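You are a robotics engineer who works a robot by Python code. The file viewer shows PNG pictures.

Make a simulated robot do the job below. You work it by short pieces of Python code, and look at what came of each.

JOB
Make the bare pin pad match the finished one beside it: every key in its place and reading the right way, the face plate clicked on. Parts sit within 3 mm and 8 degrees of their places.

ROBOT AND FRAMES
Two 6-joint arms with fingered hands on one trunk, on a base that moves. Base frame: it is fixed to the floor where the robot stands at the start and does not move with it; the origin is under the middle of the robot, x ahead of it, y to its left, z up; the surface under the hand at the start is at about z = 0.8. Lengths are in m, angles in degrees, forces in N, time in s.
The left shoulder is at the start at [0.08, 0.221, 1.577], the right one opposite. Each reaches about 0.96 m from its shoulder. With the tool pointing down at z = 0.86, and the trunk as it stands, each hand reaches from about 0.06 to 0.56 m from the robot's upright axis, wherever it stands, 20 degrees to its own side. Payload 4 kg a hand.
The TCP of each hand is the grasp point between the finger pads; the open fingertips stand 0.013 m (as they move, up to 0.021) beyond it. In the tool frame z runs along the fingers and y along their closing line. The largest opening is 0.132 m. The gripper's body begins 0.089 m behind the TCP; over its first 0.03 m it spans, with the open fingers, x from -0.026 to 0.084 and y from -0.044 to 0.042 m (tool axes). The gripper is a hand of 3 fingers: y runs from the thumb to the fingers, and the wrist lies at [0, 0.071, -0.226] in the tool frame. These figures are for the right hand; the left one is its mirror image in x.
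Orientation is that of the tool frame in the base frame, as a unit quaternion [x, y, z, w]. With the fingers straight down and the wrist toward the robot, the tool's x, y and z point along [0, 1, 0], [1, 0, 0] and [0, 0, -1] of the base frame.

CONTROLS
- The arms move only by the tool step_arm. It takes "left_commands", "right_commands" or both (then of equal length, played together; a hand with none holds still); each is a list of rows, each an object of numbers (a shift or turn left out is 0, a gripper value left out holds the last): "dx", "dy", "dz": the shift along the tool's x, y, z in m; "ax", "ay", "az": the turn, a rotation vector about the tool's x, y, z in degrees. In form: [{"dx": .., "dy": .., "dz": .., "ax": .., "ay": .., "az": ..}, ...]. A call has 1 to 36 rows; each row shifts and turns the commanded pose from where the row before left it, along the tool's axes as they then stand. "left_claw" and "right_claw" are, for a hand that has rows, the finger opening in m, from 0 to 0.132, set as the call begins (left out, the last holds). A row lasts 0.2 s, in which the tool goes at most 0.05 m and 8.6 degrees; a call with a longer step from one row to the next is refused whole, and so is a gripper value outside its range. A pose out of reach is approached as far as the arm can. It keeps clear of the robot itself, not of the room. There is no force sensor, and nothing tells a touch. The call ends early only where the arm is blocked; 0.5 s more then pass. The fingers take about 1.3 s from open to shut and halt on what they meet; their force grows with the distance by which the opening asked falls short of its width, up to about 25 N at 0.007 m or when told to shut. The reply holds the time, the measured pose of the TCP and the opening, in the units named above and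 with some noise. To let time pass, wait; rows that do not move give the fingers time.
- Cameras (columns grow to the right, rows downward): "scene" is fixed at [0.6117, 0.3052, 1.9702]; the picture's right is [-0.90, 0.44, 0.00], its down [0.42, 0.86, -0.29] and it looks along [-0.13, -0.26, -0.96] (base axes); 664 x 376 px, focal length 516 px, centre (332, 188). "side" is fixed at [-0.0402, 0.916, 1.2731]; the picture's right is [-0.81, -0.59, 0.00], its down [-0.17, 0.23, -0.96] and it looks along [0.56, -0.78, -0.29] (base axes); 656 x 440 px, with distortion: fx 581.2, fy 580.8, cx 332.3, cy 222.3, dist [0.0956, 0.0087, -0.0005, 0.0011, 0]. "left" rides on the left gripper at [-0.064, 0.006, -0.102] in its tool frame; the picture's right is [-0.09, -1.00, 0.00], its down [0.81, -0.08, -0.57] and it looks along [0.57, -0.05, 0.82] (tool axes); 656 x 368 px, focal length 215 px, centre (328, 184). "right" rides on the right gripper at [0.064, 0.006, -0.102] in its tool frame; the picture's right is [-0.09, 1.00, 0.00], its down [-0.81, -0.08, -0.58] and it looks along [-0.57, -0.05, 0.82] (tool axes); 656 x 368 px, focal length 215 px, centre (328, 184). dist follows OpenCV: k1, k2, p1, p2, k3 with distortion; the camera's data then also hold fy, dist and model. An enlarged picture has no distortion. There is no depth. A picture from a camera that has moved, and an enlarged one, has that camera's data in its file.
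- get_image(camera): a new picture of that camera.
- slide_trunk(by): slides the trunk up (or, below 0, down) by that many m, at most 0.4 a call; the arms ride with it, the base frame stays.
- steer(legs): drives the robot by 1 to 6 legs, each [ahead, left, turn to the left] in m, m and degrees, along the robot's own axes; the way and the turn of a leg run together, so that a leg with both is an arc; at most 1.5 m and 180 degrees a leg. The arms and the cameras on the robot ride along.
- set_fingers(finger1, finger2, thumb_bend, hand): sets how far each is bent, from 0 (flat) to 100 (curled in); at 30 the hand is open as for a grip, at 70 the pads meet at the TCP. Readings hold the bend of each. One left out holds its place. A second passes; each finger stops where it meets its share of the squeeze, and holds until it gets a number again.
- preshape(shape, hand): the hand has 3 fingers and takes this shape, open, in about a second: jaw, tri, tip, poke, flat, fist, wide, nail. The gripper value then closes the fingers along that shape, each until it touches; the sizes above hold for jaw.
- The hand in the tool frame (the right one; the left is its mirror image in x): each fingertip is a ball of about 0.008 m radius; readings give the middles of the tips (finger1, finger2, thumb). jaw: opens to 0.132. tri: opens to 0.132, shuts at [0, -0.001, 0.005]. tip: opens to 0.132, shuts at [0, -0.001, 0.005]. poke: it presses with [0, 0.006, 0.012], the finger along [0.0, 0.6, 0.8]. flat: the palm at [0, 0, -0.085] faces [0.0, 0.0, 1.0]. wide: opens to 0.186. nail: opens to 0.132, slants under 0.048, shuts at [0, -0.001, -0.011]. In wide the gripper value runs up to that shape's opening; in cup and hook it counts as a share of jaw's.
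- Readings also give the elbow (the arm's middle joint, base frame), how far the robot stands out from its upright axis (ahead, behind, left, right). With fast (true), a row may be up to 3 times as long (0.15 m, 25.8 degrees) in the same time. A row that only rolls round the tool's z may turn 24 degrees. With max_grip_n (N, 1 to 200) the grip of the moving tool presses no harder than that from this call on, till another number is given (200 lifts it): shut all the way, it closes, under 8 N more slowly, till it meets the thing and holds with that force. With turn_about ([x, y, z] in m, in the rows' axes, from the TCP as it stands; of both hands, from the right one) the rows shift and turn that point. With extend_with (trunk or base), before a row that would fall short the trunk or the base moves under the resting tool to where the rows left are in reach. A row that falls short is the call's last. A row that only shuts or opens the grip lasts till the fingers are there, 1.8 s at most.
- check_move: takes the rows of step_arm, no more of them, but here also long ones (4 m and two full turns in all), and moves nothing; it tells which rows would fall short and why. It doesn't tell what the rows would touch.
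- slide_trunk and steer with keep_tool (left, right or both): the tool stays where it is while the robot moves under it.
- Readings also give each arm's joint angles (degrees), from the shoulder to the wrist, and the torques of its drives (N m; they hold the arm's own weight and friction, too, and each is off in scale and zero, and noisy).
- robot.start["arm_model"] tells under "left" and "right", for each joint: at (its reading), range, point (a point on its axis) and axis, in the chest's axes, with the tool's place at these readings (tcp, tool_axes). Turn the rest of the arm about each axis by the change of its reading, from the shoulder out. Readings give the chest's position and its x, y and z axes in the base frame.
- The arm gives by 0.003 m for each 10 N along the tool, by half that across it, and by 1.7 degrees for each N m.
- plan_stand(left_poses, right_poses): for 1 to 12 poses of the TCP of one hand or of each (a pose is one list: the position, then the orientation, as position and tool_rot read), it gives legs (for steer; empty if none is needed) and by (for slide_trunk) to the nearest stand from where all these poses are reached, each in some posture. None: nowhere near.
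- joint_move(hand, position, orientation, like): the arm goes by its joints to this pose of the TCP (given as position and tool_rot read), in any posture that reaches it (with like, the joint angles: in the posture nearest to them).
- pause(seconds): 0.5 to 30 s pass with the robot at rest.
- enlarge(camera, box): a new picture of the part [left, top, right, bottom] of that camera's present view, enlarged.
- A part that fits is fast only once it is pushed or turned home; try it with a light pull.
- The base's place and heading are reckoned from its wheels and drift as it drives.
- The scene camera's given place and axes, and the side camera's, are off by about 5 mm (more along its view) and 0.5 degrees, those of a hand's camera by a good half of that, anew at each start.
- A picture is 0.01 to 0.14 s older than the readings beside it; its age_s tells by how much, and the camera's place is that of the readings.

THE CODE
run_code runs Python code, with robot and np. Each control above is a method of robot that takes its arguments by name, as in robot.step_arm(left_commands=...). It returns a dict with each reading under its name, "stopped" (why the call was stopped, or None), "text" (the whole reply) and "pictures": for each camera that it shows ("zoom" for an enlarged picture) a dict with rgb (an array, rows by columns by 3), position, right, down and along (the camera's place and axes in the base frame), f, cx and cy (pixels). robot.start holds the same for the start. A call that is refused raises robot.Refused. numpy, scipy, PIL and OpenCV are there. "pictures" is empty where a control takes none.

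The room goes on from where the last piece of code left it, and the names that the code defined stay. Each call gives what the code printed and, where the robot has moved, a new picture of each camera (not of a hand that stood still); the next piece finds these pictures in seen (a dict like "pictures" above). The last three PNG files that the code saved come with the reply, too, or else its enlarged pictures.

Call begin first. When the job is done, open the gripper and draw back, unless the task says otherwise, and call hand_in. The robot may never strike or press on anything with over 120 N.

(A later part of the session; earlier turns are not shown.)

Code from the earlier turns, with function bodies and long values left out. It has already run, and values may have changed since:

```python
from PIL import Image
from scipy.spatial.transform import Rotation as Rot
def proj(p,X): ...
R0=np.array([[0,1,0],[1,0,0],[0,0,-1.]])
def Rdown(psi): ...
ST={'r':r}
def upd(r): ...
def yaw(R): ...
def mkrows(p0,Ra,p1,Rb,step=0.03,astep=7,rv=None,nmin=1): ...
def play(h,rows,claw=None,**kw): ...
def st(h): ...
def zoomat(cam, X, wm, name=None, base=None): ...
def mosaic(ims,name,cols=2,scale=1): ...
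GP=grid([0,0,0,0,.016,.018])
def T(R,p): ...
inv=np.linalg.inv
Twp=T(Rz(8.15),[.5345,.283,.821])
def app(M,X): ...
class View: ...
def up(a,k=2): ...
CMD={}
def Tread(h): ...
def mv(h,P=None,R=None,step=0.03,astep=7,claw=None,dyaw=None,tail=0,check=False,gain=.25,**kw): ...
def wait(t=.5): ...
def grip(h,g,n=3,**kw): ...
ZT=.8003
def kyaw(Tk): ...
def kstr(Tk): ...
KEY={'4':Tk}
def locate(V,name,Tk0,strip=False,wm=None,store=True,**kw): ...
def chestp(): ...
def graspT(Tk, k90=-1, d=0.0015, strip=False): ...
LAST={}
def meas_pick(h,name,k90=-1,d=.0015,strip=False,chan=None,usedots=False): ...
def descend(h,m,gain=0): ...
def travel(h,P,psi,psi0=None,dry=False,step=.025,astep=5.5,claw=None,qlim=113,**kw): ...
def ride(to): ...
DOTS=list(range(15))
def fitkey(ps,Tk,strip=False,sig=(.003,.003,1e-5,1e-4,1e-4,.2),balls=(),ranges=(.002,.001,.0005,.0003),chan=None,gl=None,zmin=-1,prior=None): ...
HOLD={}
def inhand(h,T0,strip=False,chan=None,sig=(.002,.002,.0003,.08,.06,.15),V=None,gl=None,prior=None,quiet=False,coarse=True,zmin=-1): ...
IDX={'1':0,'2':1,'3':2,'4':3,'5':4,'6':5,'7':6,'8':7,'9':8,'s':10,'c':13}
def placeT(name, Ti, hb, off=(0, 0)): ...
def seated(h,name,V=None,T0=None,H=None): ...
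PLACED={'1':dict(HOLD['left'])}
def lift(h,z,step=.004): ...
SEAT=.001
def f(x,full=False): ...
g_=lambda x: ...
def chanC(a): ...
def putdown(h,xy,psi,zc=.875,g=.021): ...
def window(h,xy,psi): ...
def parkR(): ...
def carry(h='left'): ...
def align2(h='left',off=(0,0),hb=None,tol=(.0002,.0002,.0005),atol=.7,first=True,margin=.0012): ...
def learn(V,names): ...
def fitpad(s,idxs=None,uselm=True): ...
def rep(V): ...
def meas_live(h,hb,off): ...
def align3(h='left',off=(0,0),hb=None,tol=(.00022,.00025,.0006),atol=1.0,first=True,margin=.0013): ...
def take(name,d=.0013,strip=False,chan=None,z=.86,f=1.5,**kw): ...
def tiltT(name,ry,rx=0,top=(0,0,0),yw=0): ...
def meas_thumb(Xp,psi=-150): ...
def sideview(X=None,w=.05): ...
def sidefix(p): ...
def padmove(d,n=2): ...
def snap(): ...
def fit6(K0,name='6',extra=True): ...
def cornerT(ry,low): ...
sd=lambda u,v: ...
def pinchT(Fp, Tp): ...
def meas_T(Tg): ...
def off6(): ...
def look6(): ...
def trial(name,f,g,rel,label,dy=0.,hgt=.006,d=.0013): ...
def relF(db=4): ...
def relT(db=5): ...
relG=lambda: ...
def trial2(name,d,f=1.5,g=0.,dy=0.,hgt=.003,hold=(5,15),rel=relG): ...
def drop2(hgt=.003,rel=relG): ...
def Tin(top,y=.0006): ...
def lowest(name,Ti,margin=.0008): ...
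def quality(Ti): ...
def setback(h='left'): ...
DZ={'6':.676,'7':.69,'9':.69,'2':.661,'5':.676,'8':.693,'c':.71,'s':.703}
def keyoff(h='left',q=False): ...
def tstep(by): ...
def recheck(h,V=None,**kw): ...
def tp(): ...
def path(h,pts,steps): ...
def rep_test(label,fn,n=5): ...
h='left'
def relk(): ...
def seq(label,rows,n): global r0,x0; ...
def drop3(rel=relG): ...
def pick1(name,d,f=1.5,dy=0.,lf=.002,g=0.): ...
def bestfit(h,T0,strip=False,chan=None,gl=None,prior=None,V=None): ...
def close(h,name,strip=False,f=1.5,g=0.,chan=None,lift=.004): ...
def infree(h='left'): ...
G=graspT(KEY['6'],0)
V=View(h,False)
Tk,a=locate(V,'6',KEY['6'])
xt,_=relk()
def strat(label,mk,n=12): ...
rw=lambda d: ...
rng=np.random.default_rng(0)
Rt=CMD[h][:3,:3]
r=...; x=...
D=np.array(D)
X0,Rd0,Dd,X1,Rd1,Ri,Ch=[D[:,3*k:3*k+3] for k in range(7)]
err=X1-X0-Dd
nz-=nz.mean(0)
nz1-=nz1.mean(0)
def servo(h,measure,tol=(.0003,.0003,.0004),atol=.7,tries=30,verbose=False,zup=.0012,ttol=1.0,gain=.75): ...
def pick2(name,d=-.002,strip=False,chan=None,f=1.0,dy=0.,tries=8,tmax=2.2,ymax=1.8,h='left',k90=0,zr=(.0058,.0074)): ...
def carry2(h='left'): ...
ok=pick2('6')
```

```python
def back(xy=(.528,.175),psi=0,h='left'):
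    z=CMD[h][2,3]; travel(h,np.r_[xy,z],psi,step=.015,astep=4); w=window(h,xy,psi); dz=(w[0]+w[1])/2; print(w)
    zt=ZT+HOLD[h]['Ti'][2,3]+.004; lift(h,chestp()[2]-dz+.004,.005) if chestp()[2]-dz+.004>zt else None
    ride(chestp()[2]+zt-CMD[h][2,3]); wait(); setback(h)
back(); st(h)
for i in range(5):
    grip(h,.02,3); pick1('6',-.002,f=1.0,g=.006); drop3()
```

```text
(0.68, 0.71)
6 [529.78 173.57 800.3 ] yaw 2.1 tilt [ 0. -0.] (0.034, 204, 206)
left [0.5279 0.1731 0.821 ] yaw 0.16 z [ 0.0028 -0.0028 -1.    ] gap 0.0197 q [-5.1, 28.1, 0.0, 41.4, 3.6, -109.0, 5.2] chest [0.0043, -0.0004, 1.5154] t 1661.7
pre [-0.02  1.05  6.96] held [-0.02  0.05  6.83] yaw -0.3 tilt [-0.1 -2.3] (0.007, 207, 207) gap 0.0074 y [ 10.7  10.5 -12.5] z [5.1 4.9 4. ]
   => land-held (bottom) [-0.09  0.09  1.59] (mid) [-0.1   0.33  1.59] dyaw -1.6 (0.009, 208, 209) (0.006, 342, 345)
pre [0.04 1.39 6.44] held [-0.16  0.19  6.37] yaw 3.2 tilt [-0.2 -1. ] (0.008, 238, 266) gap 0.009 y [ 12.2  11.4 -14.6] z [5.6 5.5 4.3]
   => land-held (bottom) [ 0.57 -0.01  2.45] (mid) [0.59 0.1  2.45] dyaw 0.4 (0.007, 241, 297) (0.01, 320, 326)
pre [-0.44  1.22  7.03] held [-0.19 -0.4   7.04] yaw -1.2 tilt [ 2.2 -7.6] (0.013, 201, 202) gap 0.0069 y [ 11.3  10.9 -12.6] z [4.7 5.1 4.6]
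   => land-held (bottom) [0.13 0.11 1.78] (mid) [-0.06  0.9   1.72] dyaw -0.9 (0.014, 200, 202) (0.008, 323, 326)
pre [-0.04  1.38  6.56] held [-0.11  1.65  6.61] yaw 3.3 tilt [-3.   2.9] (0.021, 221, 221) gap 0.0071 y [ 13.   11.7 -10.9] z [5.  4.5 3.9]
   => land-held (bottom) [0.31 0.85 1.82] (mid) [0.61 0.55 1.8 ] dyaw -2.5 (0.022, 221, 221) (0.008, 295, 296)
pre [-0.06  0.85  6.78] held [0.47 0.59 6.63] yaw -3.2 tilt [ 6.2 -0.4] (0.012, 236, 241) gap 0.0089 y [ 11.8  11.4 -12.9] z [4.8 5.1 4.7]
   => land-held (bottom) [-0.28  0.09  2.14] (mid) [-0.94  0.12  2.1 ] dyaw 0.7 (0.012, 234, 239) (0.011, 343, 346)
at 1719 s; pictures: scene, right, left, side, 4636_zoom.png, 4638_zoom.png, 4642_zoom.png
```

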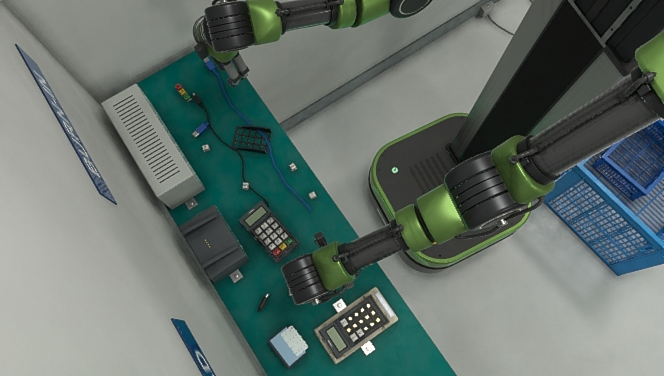

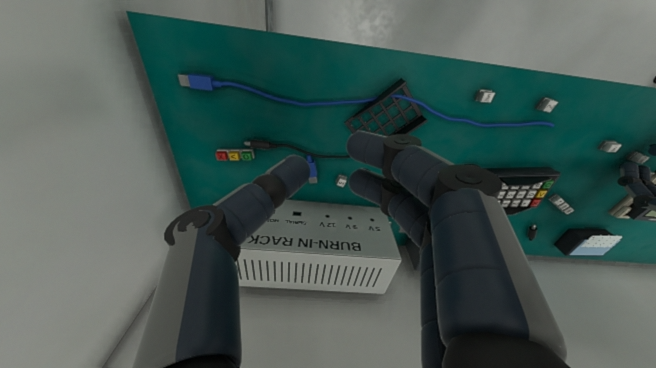

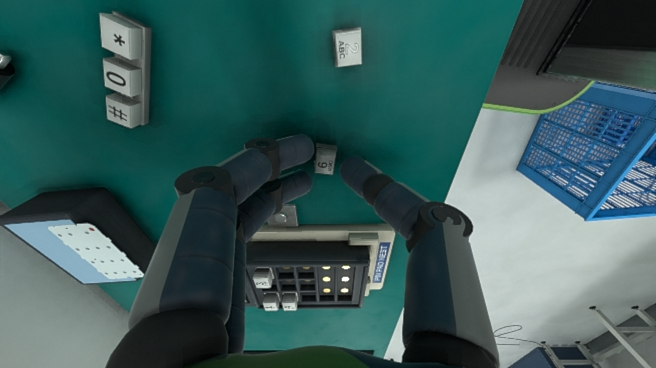

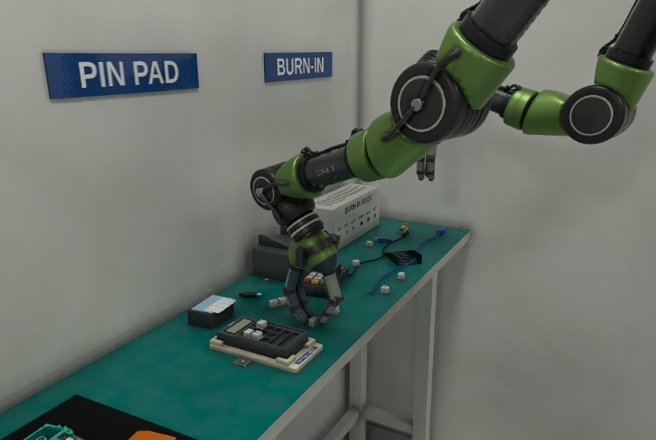

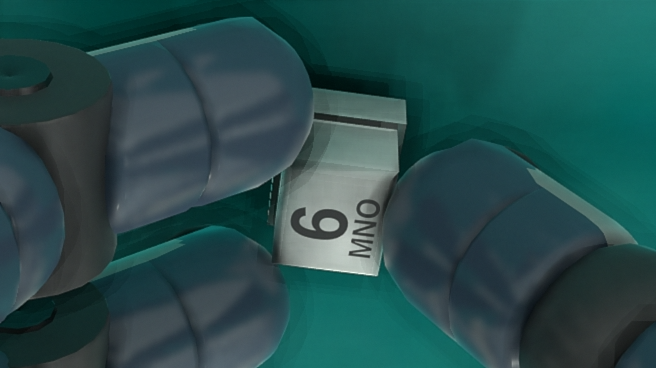

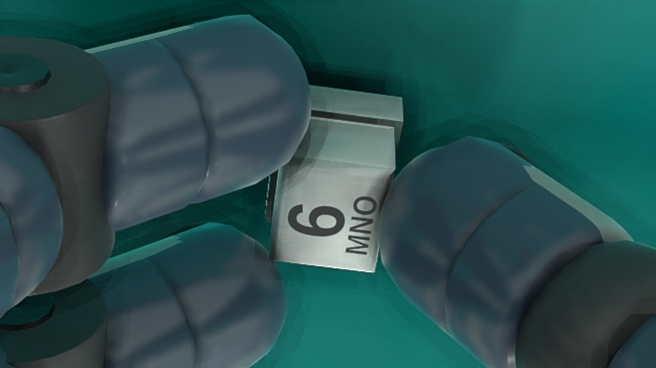

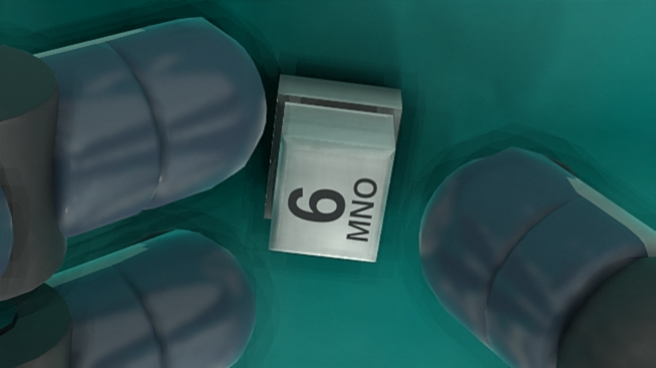

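```python
def pick2(name,d=-.002,strip=False,chan=None,f=1.0,dy=0.,tries=14,tmax=2.5,ymax=1.5,h='left',k90=0,zr=(.0061,.0074),gmin=.006):
    for k in range(tries):
        m0=meas_pick(h,name,k90=k90,d=d,strip=strip,chan=chan)
        def m():
            a,b=m0(); b[:3,3]-=b[:3,1]*dy; return a,b
        descend(h,m)
        if not servo(h,m,tol=(.0003,.0003,.0004),tries=50): raise Exception('no align')
        a=close(h,name,strip,f=f,chan=chan,lift=.003); Ti=HOLD[h]['Ti']; yw,tl=quality(Ti); e=LAST['e']; zt=app(Ti,[0,0,.0123])[2]
        if abs(yw)<ymax and tl<tmax and e[1]>.88*e[2] and ST['r'][h+'_finger_gap']>gmin and zr[0]<zt<zr[1]: mosaic([a],'m1.png'); return True
        setback(h)
    return False
grip(h,.02,3); ok=pick2('6'); print(ok)
if ok: infree(); carry2(); keyoff()
```

```text
pre [0.09 1.18 7.15] held [-0.17  0.01  7.1 ] yaw -0.5 tilt [-0.1 -5.9] (0.009, 222, 223) gap 0.0073 y [ 10.4  10.6 -13. ] z [4.9 5.2 4.5]
6 [532.29 174.22 800.3 ] yaw -2.0 tilt [-0. -0.] (0.042, 246, 247)
pre [-0.1   0.9   7.15] held [-0.23  0.77  7.07] yaw 0.7 tilt [-0.8  0.3] (0.008, 214, 234) gap 0.0071 y [ 11.8  11.3 -12.3] z [5.  5.  3.6]
True
top [-0.32  0.77  6.97] yaw 0.8 [-0.9  0.4] (0.007, 217, 234) 0.0071 1752.2
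key off well [ 0.47  1.05 18.37] yaw 0.0 tilt [ 0.5 -1. ] | top in hand [-0.24  0.78  7.11] (0.008, 196, 235) (4, 10) 0.157 chest 1.5403 gap 0.0071
at 1757 s; pictures: scene, right, left, side, m1.png
```

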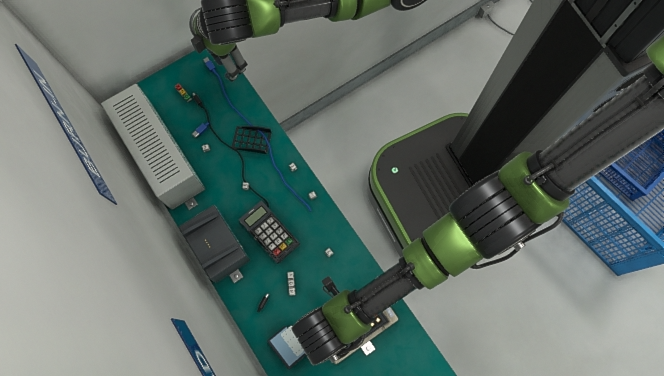

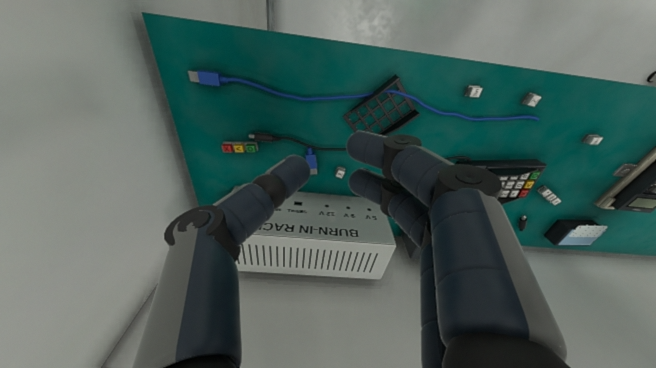

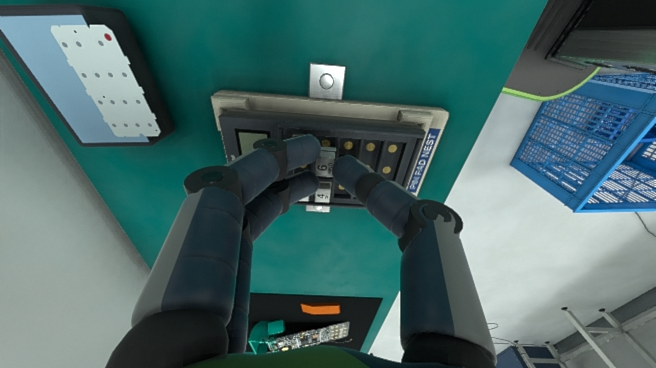

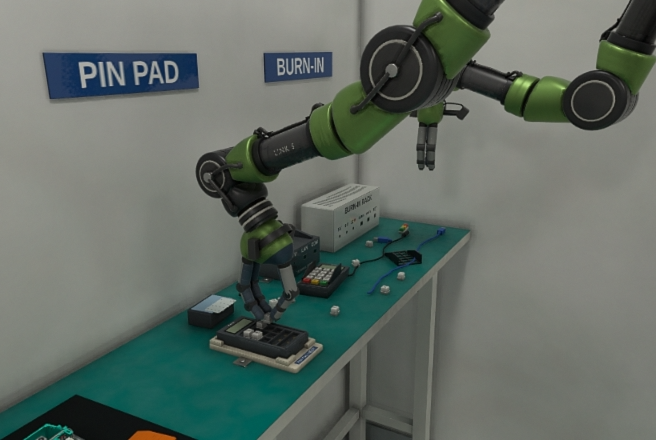

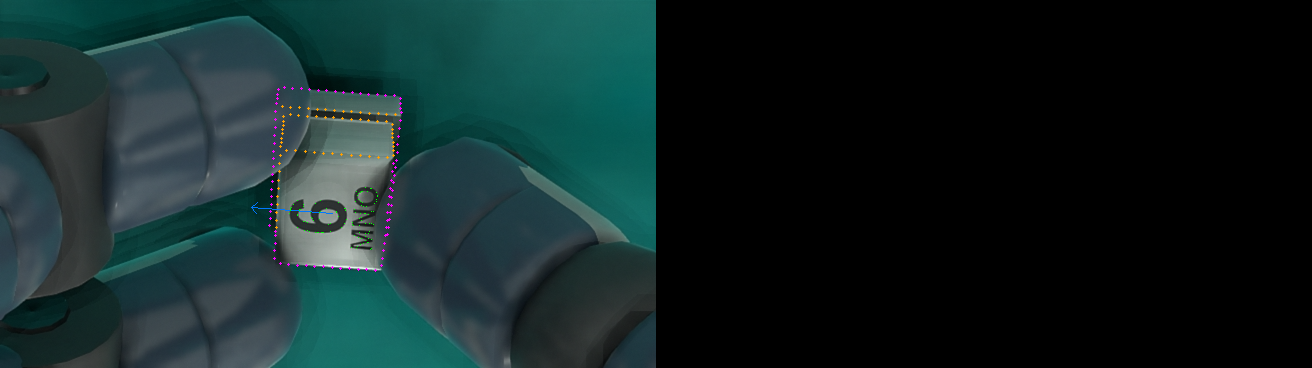

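```python
def placeT(name,Ti,hb,off=(0,0)):
    Rr=R0@Ti[:3,:3]; ky=np.degrees(np.arctan2(Rr[1,0],Rr[0,0])); R=Rdown(kyaw(Twp)-ky)
    c=app(Ti,[0,0,.001]); return T(R,app(Twp,GP[IDX[name]]+[off[0],off[1],hb+.001])-R@c)
def meas_live(h,hb,off):
    def m():
        H=HOLD[h]; V=View(h); LAST['V']=V
        if sum(V.n)<5 or V.err>.25: rep(V); raise Exception('pad fit %s %s'%(V.n,V.err))
        if ST['r'][h+'_finger_gap']<.002: raise Exception('lost')
        Ti,a0=inhand(h,H['Ti'],H['strip'],H['chan'],gl=H['gl'],prior=H['Ti'],V=V,coarse=False,quiet=True,sig=(.001,.001,.0002,.03,.03,.1)); e=LAST['e']; LAST['a']=a0; LAST['Ti']=Ti
        dT=np.linalg.norm(app(Ti,[0,0,.0123])-app(H['Ti'],[0,0,.0123])); dB=np.linalg.norm(Ti[:3,3]-H['Ti'][:3,3])
        if e[1]<.6*e[2] or dT>.0003 or dB>.0006: raise Exception('slip? %s %.2f %.2f'%(e,dT*1000,dB*1000))
        G=placeT(H['name'],H['Ti'],hb,off)
        # aim the key, not the tool: allow for the hand's present small lean and yaw
        c=app(H['Ti'],[0,0,.001]); G[:3,3]+=G[:3,:3]@c-V.Tt[:3,:3]@c
        return V.Tt,G
    return m
def wellpic(V,name,Tk=None,w=.04):
    g=GP[IDX[name]]; strip=name in 'sc'; p=V.z(app(Twp,g+[0,0,.008]),.075 if strip else w); a=up(p['rgb'],2).copy(); hy=.00765+(.018 if strip else 0)
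    def poly(P,col):
        uv=(proj(p,P)+.5)*2-.5
        for i in range(len(P)):
            for t in np.linspace(0,1,40): u,v=uv[i]*(1-t)+uv[i-1]*t; a[int(np.clip(round(v),0,a.shape[0]-1)),int(np.clip(round(u),0,a.shape[1]-1))]=col
    poly(app(Twp,g+np.array([[.00665,hy,.0065],[.00665,-hy,.0065],[-.00665,-hy,.0065],[-.00665,hy,.0065]])),(0,255,255))
    if Tk is not None: hy-=.0003; poly(app(Tk,np.array([[.00635,hy,0],[.00635,-hy,0],[-.00635,-hy,0],[-.00635,hy,0]])),(255,0,255))
    return a
def align4(h='left',off=(-.00012,0),hb=.0074,tol=(.00015,.00015,.0005),atol=.8,first=True,tries=60):
    H=HOLD[h]; lo=lowest(H['name'],H['Ti'],.0009); hb=max(hb,lo); print('hb',round(hb,4),'lowest',round(lo,4))
    if first:
        descend(h,meas_live(h,.0175,off)); ride(chestp()[2]-.006); descend(h,meas_live(h,hb+.0025,off))
    ok=servo(h,meas_live(h,hb,off),tol=tol,atol=atol,tries=tries); V=LAST['V']
    for Ti in(H['Ti'],LAST['Ti']):
        Tk=inv(Twp)@V.Tt@Ti; Tk[:3,3]-=GP[IDX[H['name']]]; print(ok,LAST['tries'],V.n,round(V.err,3),'key off its well',kstr(Tk),LAST['e'])
    a=wellpic(V,H['name'],V.Tt@H['Ti']); ps,_=zoomat('side',app(Twp,GP[IDX[H['name']]]+[0,0,.012]),.08)
    Image.fromarray(a).save('z0.png'); Image.fromarray(ps['rgb']).save('z1.png'); return ok
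print(align4(off=(-.00012,.0001)))
```

```text
hb 0.0074 lowest 0.0068
True 50 (3, 9) 0.227 key off its well [-0.02  0.16  7.47] yaw -0.1 tilt [ 0.2 -0.5] (0.01, 223, 240)
True 50 (3, 9) 0.227 key off its well [0.14 0.13 7.45] yaw -0.6 tilt [-0.8 -0.6] (0.01, 223, 240)
True
at 1817 s; pictures: scene, right, left, side, z0.png, z1.png
```

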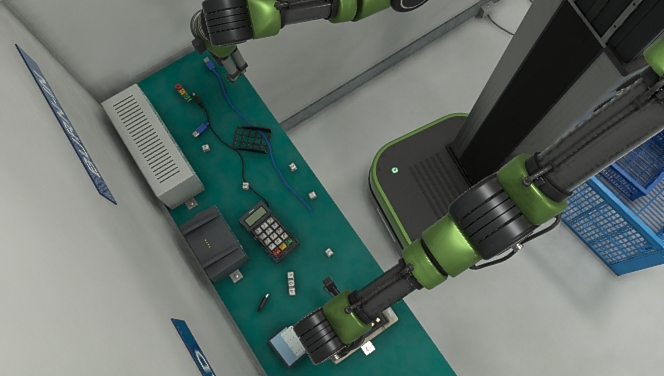

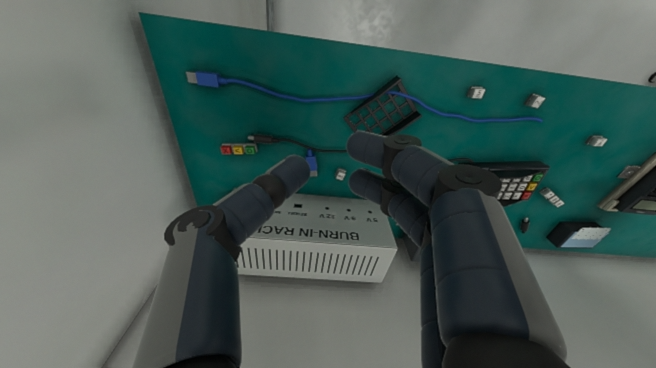

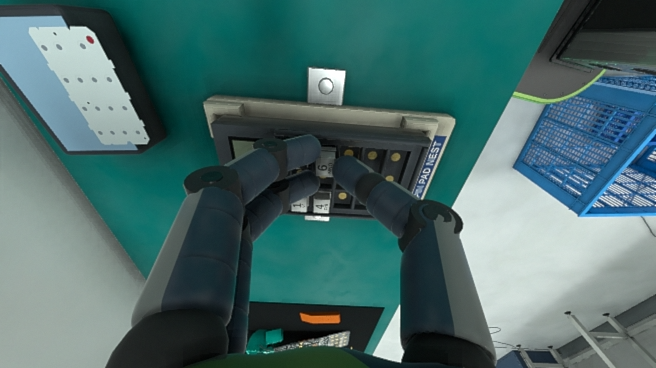

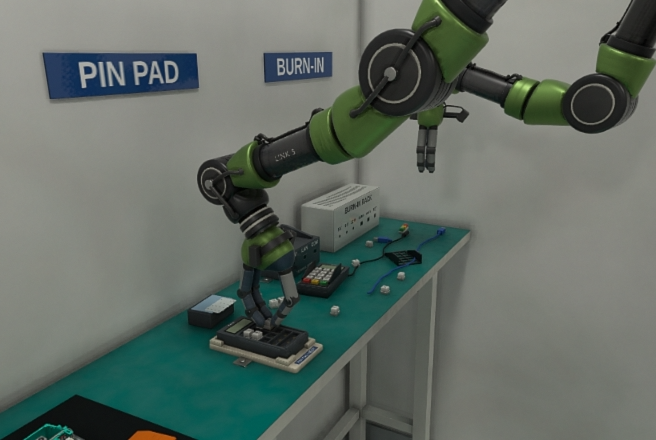

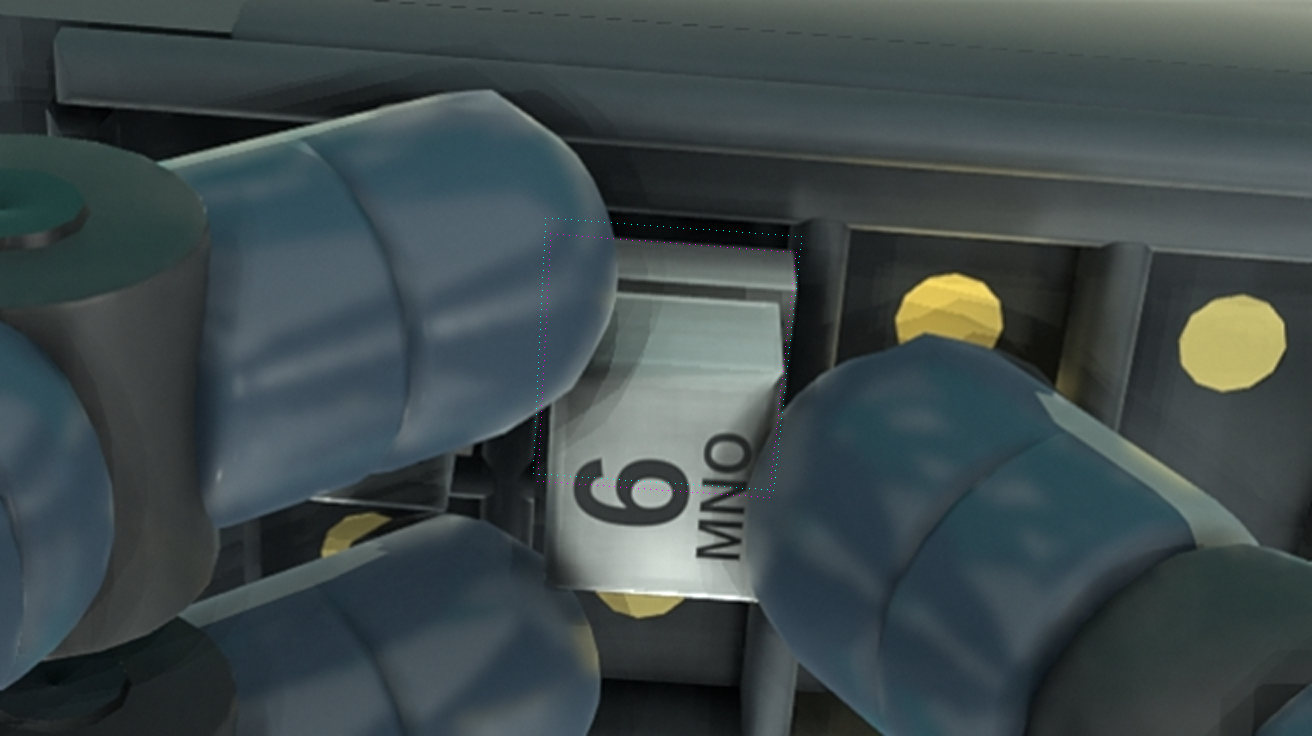

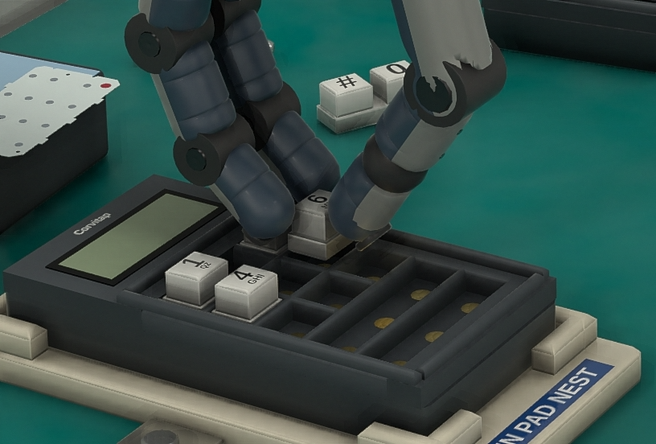

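```python
print(servo(h,meas_live(h,.0069,(-.00018,0)),tol=(.00015,.00013,.0005),atol=.9,tries=60,verbose=True)); V=LAST['V']; H=HOLD[h]
for Ti in(H['Ti'],LAST['Ti']):
    Tk=inv(Twp)@V.Tt@Ti; Tk[:3,3]-=GP[IDX[H['name']]]; print(V.n,round(V.err,3),'key off its well',kstr(Tk),LAST['e'])
Image.fromarray(wellpic(V,'6',V.Tt@H['Ti'])).save('z0.png')
```

```text
servo 0 [ 0.15  0.16 -0.57] [-0.25 -0.08 -0.11]
  servo 1 [-0.18  0.36 -0.23] [-0.25 -0.08 -0.09]
  servo 2 [0.37 0.42 0.35] [-0.23 -0.09 -0.09]
  servo 3 [-0.34 -0.79 -0.29] [-0.22 -0.07 -0.09]
  servo 4 [ 0.16 -0.12 -0.1 ] [-0.21 -0.08 -0.09]
  servo 5 [ 0.15 -0.11 -0.04] [-0.21 -0.09 -0.09]
  servo 6 [-0.23  0.14  0.1 ] [-0.21 -0.09 -0.09]
  servo 7 [-0.21  0.15  0.13] [-0.22 -0.09 -0.08]
  servo 8 [-0.59  0.39 -0.7 ] [-0.17 -0.1  -0.1 ]
  servo 9 [-0.06  0.5   0.78] [-0.2  -0.08 -0.11]
  servo 10 [ 0.05 -0.27  0.37] [-0.22 -0.03 -0.09]
  servo 11 [-0.21 -0.03  0.37] [-0.21 -0.06 -0.1 ]
  servo 12 [-0.53  0.12 -0.26] [-0.2  -0.08 -0.09]
  servo 13 [ 0.21  0.12 -0.71] [-0.22 -0.06 -0.1 ]
  servo 14 [-0.26  0.41  0.59] [-0.2  -0.05 -0.1 ]
  servo 15 [ 0.82  0.3  -0.04] [-0.2  -0.04 -0.08]
  servo 16 [-0.08 -0.54 -0.6 ] [-0.19 -0.12 -0.1 ]
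  servo 17 [ 0.18 -0.61  0.64] [-0.23 -0.09 -0.11]
  servo 18 [-0.2  -0.42 -0.07] [-0.22 -0.09 -0.1 ]
  servo 19 [-0.98  0.59  0.18] [-0.23 -0.11 -0.07]
  servo 20 [0.07 0.56 0.5 ] [-0.23 -0.06 -0.08]
  servo 21 [ 0.35 -0.65 -0.59] [-0.19 -0.1  -0.08]
  servo 22 [ 0.34 -0.62 -0.61] [-0.19 -0.09 -0.1 ]
  servo 23 [0.13 0.82 0.14] [-0.21 -0.07 -0.1 ]
  servo 24 [0.15 0.76 0.17] [-0.21 -0.09 -0.08]
  servo 25 [ 0.43 -0.42  0.13] [-0.21 -0.05 -0.1 ]
  servo 26 [-0.17 -0.02 -0.21] [-0.2  -0.09 -0.09]
  servo 27 [-0.16 -0.01 -0.2 ] [-0.2  -0.1  -0.09]
  servo 28 [-0.36 -0.7  -0.85] [-0.16 -0.08 -0.11]
  servo 29 [ 0.18  0.05 -0.63] [-0.22 -0.1  -0.08]
  servo 30 [-0.2   0.27  0.68] [-0.23 -0.05 -0.11]
  servo 31 [-0.19  0.19  0.75] [-0.22 -0.06 -0.11]
  servo 32 [ 0.27  0.13 -0.12] [-0.22 -0.1  -0.1 ]
  servo 33 [ 0.28  0.17 -0.16] [-0.22 -0.1  -0.09]
  servo 34 [ 0.36 -0.3   0.23] [-0.21 -0.06 -0.11]
  servo 35 [-0.   -0.02  0.48] [-0.25 -0.1  -0.07]
True
(3, 9) 0.201 key off its well [-0.2   0.    6.42] yaw -0.1 tilt [ 0.2 -0.5] (0.01, 222, 237)
(3, 9) 0.201 key off its well [-0.09 -0.    6.38] yaw -0.1 tilt [-0.6 -0.7] (0.01, 222, 237)
at 1857 s; pictures: scene, side, z0.png
```

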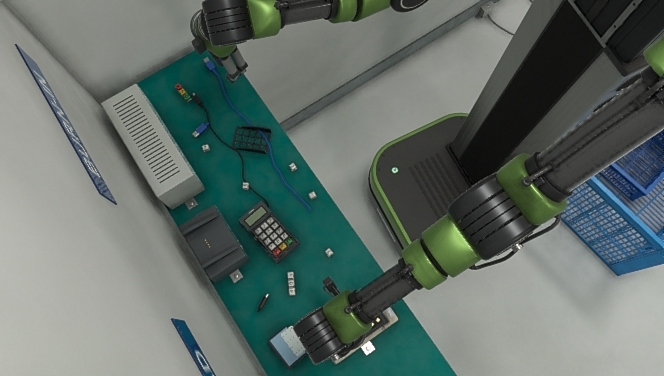

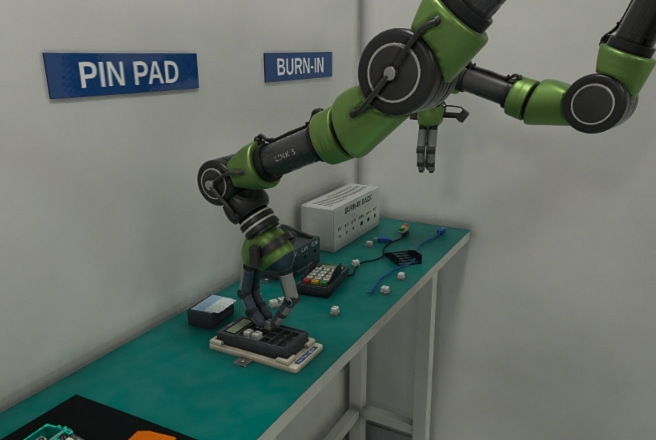

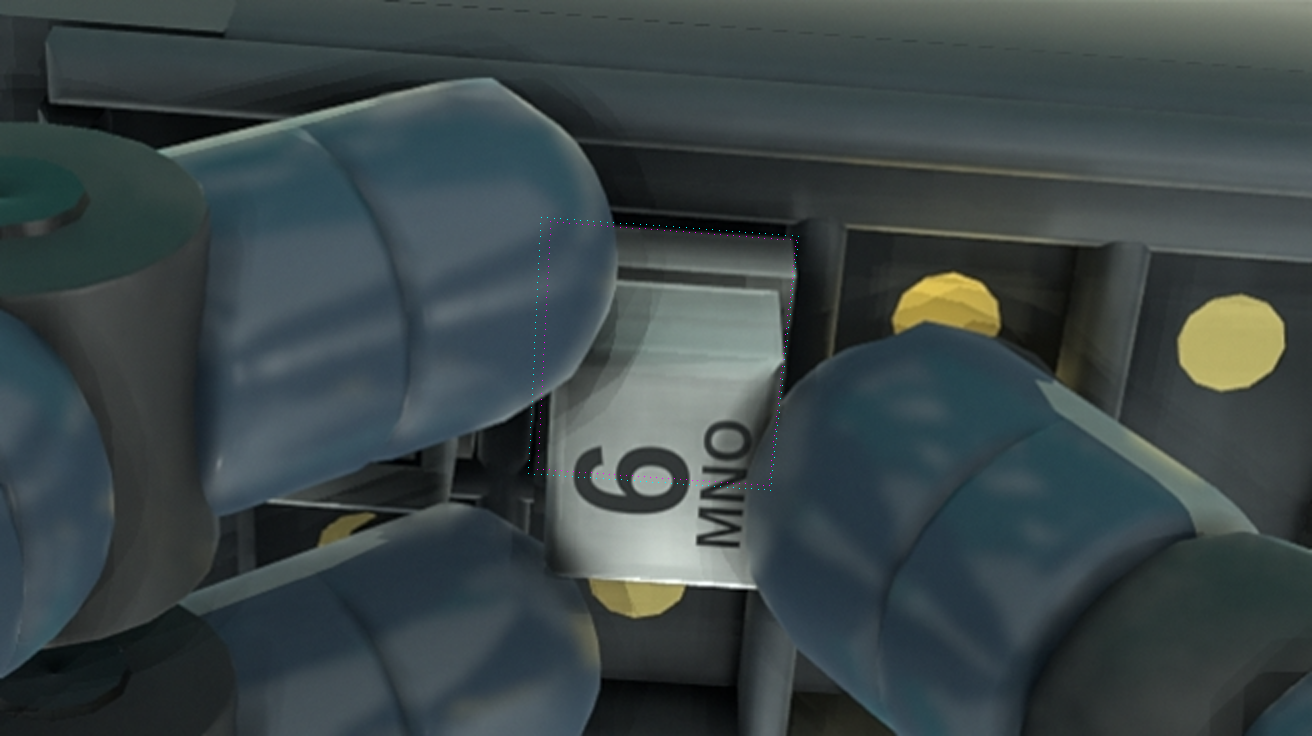

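```python
def release(h='left',g=.016):
    H=HOLD[h]; n=H['name']; grip(h,g,3); wait()
    mv(h,CMD[h][:3,3]+[0,0,.009],step=.004,gain=0); wait(); V=View(h)
    Tk,a=seated(h,n,V,T(np.eye(3),GP[IDX[n]]+[0,0,SEAT]))
    PLACED[n]=dict(H)
    for k in ((-1,0,1) if n in 'sc' else (0,)):
        if IDX[n]+k in DOTS: DOTS.remove(IDX[n]+k)
    ps,_=zoomat('side',app(Twp,GP[IDX[n]]+[0,0,.012]),.08); pw=V.z(Twp[:3,3],.13)
    mosaic([a,pw['rgb'],ps['rgb']],'m.png'); return Tk
release();
```

```text
6 rel. to seat: top [-0.09 -0.88  2.22] yaw -1.9 tilt [-0.9  0.5] (0.019, 209, 213)
at 1860 s; pictures: scene, left, side, m.png
```

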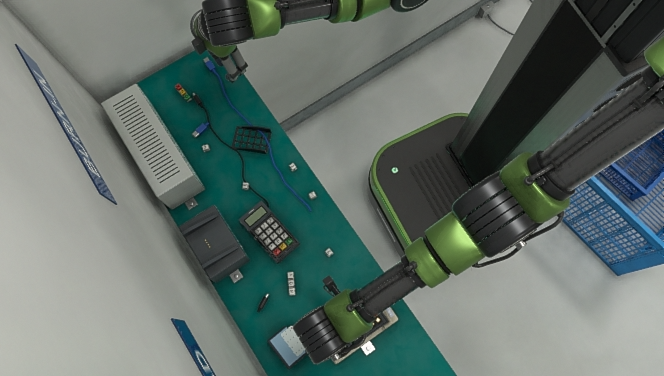

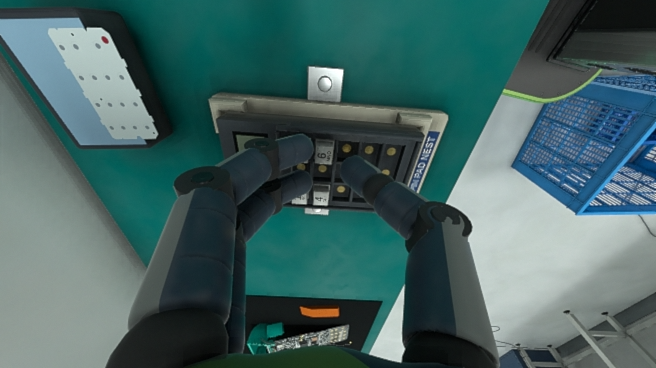

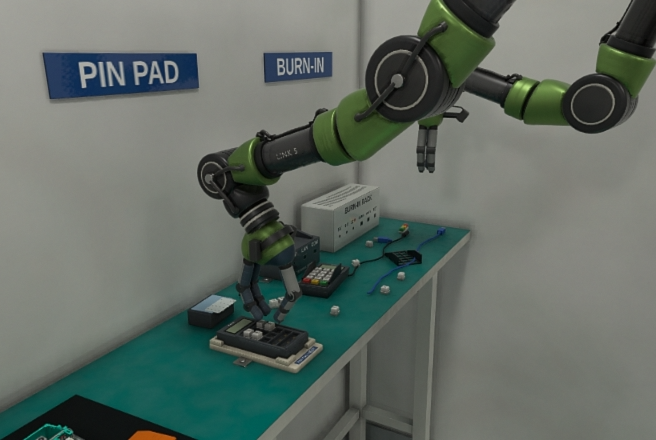

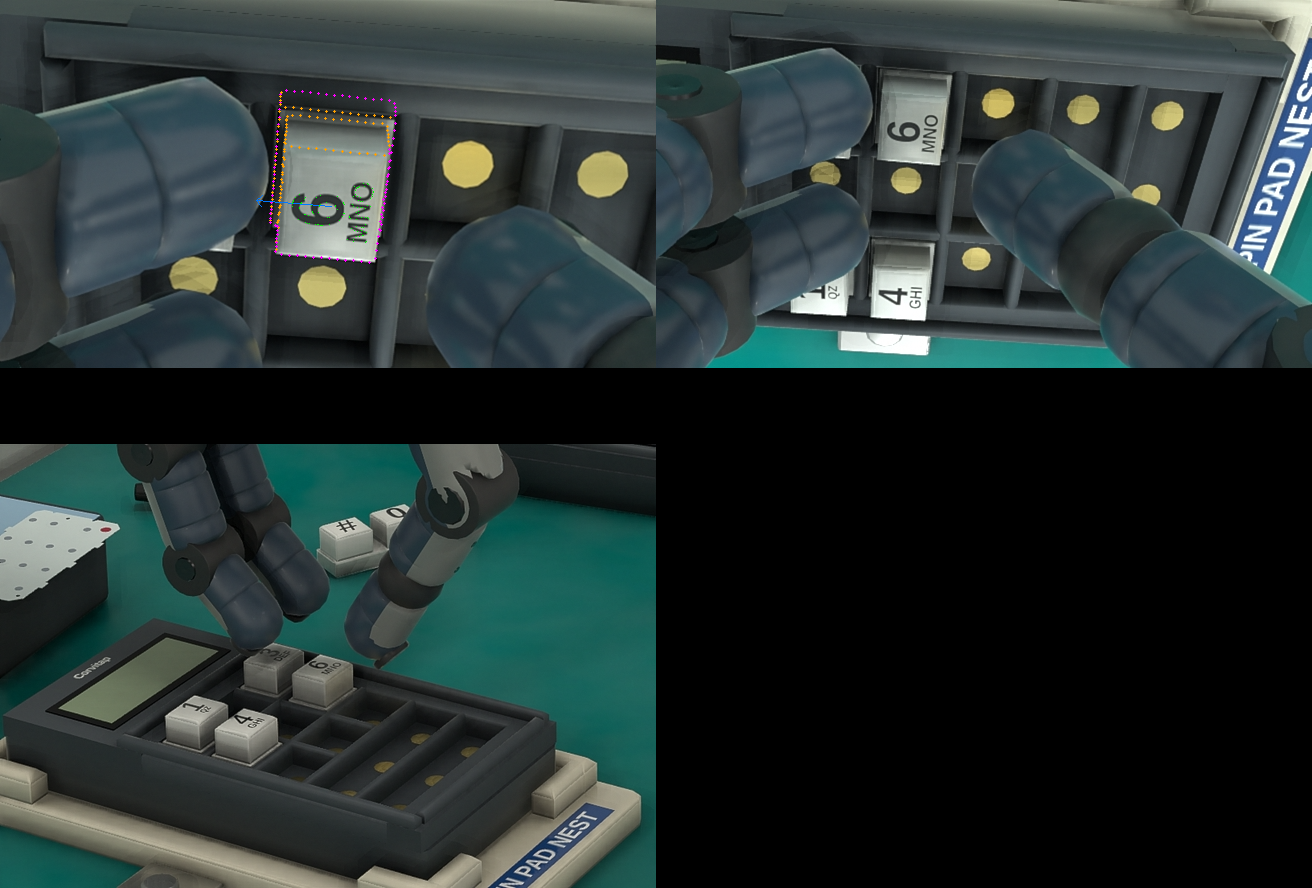

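```python
def seatfit(ps,n,z0=.002):
    T0=Twp@T(np.eye(3),GP[IDX[n]]+[0,0,z0])
    Tk,e=fitkey([p for p in ps],T0,False,sig=(.002,.002,.003,.03,.03,.1),gl=PLACED[n]['gl'],zmin=.0065,ranges=(.001,.0006,.0004,.0003),balls=BALLS)
    K=inv(Twp)@Tk; return np.round((app(K,[0,0,.0123])-GP[IDX[n]])*1000,2),round(kyaw(K),1),e
V=View(h); A0=inv(Twp)@V.Tt; rep(V)
grip(h,.075,6); wait(); V=View(h); A1=inv(Twp)@V.Tt; rep(V); print('closed-open',(app(A0,[0,0,.02])-app(A1,[0,0,.02]))*1000)
VW={}; BALLS=()
def grab(tag):
    V=View(h); VW[tag]={n:V.z(app(Twp,GP[IDX[n]]+[0,0,.012]),.05) for n in PLACED}; VW[tag]['all']=V.z(Twp[:3,3],.14); print(tag,V.n,round(V.err,3))
    for n in PLACED: print('  ',n,*seatfit([VW[tag][n]],n))
grab('a')
Image.fromarray(VW['a']['all']['rgb']).save('z0.png')
```

```text
(5, 9) 0.176 [551.41 267.21 856.77] {'d4': [0.0, -0.0], 'd6': [-0.1, -0.2], 'd8': [0.0, 0.0], 'd11': [-0.0, -0.1], 'd14': [-0.1, -0.1], 'L1': [-0.3, 1.3], 'L5': [0.1, 0.6], 'L6': [0.1, 0.6], 'L7': [0.1, 0.3], 'L9': [0.1, 2.3], 'L11': [0.0, 0.6], 'L12': [0.7, 0.2], 'L13': [0.9, 1.9], '40': [0.2, 0.2]}
(10, 11) 0.116 [551.75 267.89 856.55] {'d1': [0.0, -0.1], 'd4': [0.0, -0.0], 'd6': [-0.0, -0.0], 'd7': [-0.0, -0.1], 'd8': [-0.0, 0.0], 'd9': [-0.0, -0.1], 'd10': [-0.0, -0.0], 'd11': [0.0, 0.0], 'd12': [-0.1, -0.1], 'd14': [-0.1, -0.1], 'L2': [-0.1, 0.5], 'L3': [-0.2, 0.4], 'L5': [0.5, 1.0], 'L6': [0.5, 1.0], 'L9': [0.4, 2.0], 'L11': [0.1, 1.1], 'L12': [0.8, 0.4], 'L13': [1.2, 2.0], '10': [-0.0, 0.2], '30': [0.9, -0.1], '40': [0.0, 0.2]}
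closed-open [-0.506  -0.5744  0.2216]
a (10, 11) 0.121
   1 [-0.1   0.39 13.12] 0.8 (0.019, 220, 220)
   4 [-0.18 -0.37 14.03] 0.1 (0.014, 185, 188)
   3 [ 0.09  0.07 12.95] 0.5 (0.015, 220, 220)
   6 [-0.08 -0.55 14.03] -1.3 (0.012, 188, 203)
at 1863 s; pictures: scene, left, side, z0.png
```

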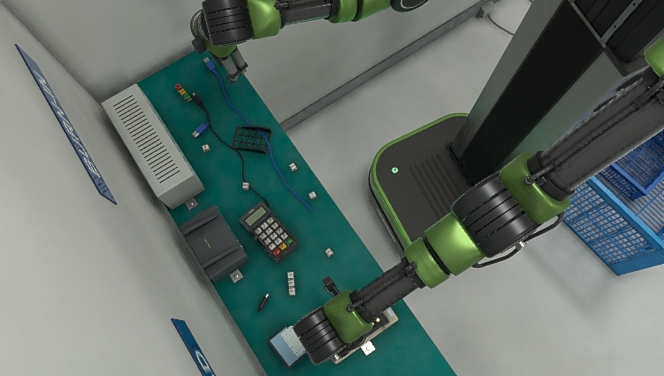

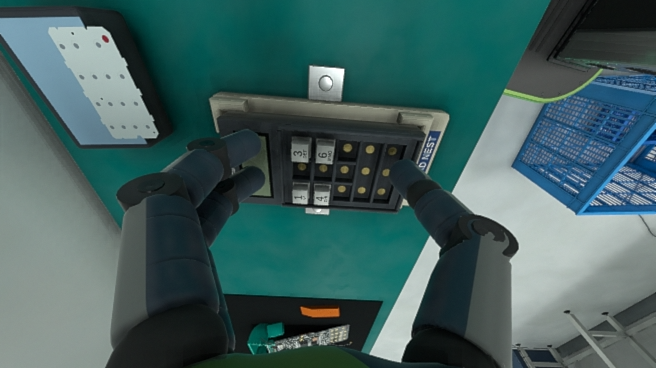

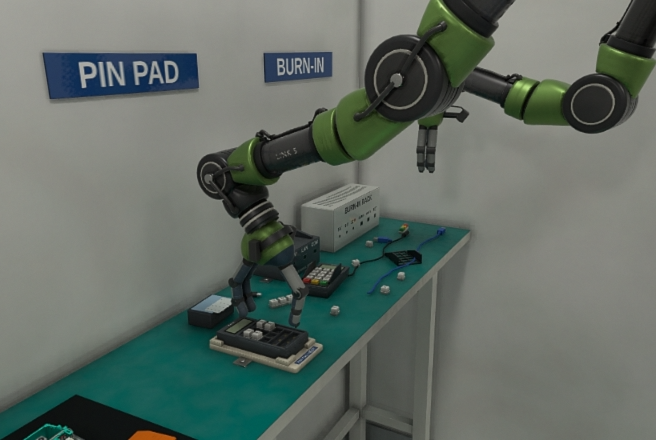

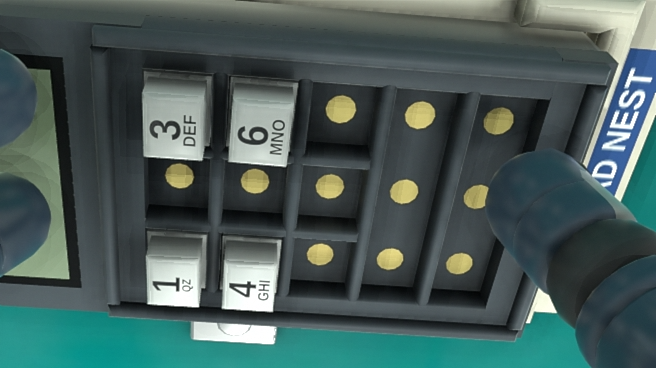

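```python
def tp():
    V=View('left'); M=inv(Twp)@V.Tt; return app(M,[0,0,.02])*1000
def jumps(label,fns):
    X=[]; x=tp()
    for fn in fns: fn(); wait(.5); x2=tp(); X.append(x2-x); x=x2
    print(label); print(np.round(np.array(X).T,2))
jumps('zero rows',[lambda:play(h,[{}]*3)]*5)
jumps('claw 3 rows',[(lambda g=g:grip(h,g,3)) for g in (.065,.075)*5])
jumps('claw 1 row',[(lambda g=g:grip(h,g,1)) for g in (.065,.075)*3])
b=ST['r']['left_bend']; print(b)
jumps('set_fingers',[(lambda d=d:upd(robot.set_fingers(finger1=b[0]+d,finger2=b[1]+d,thumb_bend=b[2]+d,hand='left'))) for d in (3,0)*4])
```

```text
zero rows
[[ 0.   -0.    0.   -0.    0.  ]
 [ 0.01 -0.   -0.    0.01 -0.02]
 [-0.02  0.01  0.02 -0.02  0.03]]
claw 3 rows
[[-0.01  0.02 -0.02  0.01 -0.02  0.01 -0.    0.01 -0.02  0.02]
 [-0.    0.   -0.    0.01 -0.01 -0.01  0.    0.    0.01 -0.01]
 [-0.01  0.04 -0.04  0.01 -0.01  0.04 -0.02  0.02 -0.04  0.03]]
claw 1 row
[[-0.02  0.02 -0.01  0.01 -0.02  0.02]
 [-0.    0.   -0.01 -0.01  0.01  0.  ]
 [-0.01  0.01 -0.01  0.04 -0.05  0.02]]
[47.0, 47.0, 47.0]
set_fingers
[[-0.02  0.02 -0.02  0.02 -0.01  0.01 -0.02  0.02]
 [ 0.01 -0.    0.   -0.01 -0.    0.01  0.   -0.  ]
 [-0.02  0.04 -0.07  0.06 -0.04  0.01 -0.02  0.05]]
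at 1907 s; pictures: scene, side, 5475_zoom.png, 5479_zoom.png, 5480_zoom.png
```

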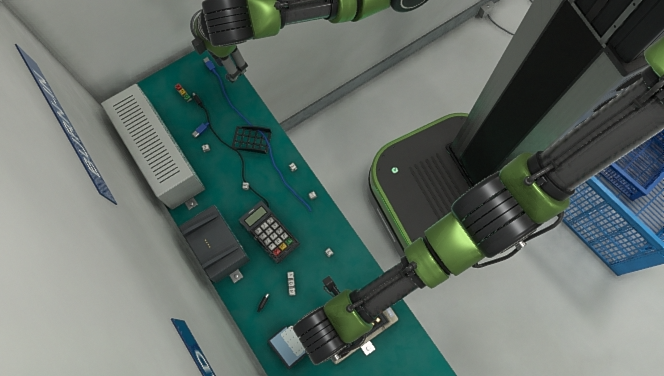

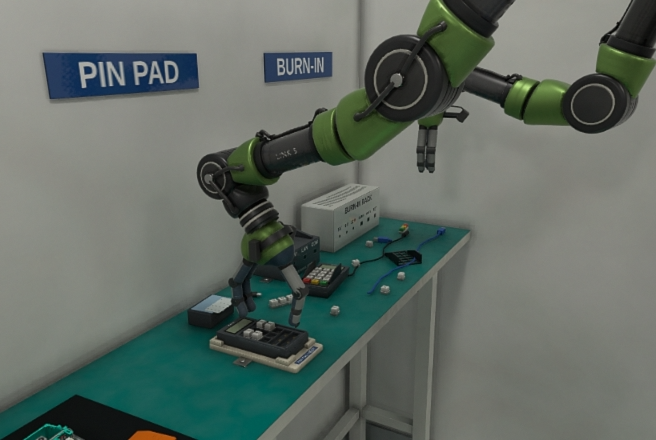

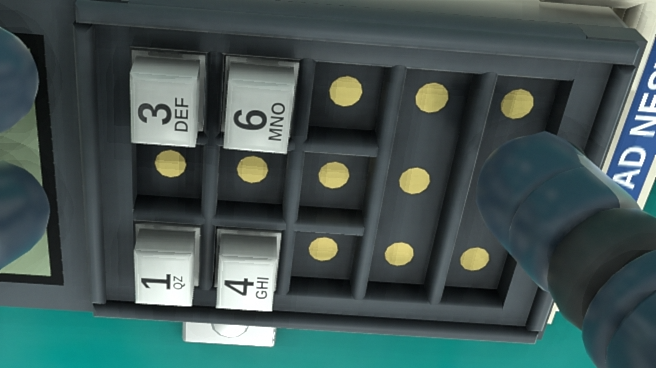

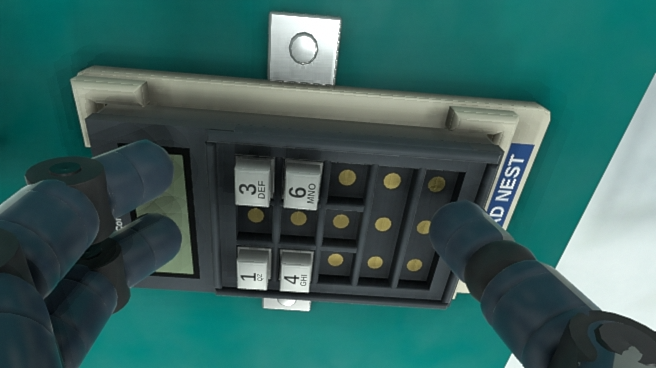

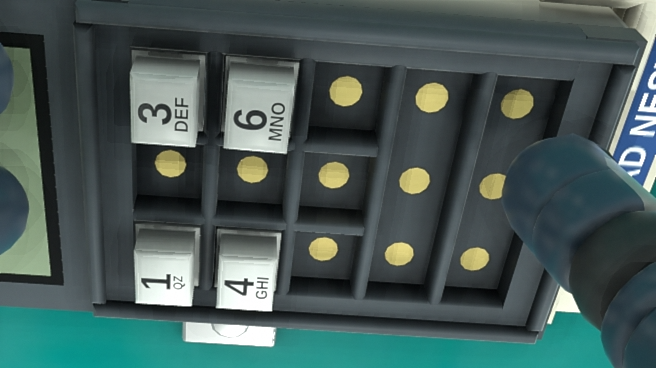

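```python
grip(h,.07,3); xr=tp(); Rp=Twp[:3,:3]
def nudge():
    e=(tp()-xr)/1000; M=Tread(h); play(h,[rw(M[:3,:3].T@Rp@(-e*.7+rng.normal(0,.0004,3))),{}]); wait(.5)
def after(label,fns,n):
    X=[]
    for i in range(n):
        nudge(); x=tp(); row=[]
        for fn in fns: fn(i); wait(.5); x2=tp(); row.append(np.linalg.norm(x2-x)); x=x2
        X.append(row)
    print(label); print(np.round(np.array(X).T,2))
after('zero,zero,claw',[lambda i:play(h,[{}]),lambda i:play(h,[{}]),lambda i:grip(h,.06+.01*(i%2),3)],12)
after('set_fingers',[lambda i:upd(robot.set_fingers(finger1=47+3*(i%2),finger2=47+3*(i%2),thumb_bend=47+3*(i%2),hand='left'))],10)
CMD[h]=Tread(h)
```

```text
zero,zero,claw
[[0.02 0.01 0.04 0.01 0.05 0.07 0.13 0.36 0.07 0.04 0.06 0.03]
 [0.02 0.03 0.02 0.   0.05 0.01 0.01 0.07 0.04 0.03 0.05 0.02]
 [0.01 0.04 0.05 0.05 0.02 0.05 0.06 0.05 0.05 0.01 0.04 0.03]]
set_fingers
[[0.13 0.2  0.08 0.05 0.12 0.08 0.07 0.08 0.11 0.1 ]]
at 1988 s; pictures: scene, left, side, 5886_zoom.png, 5890_zoom.png, 5891_zoom.png
```

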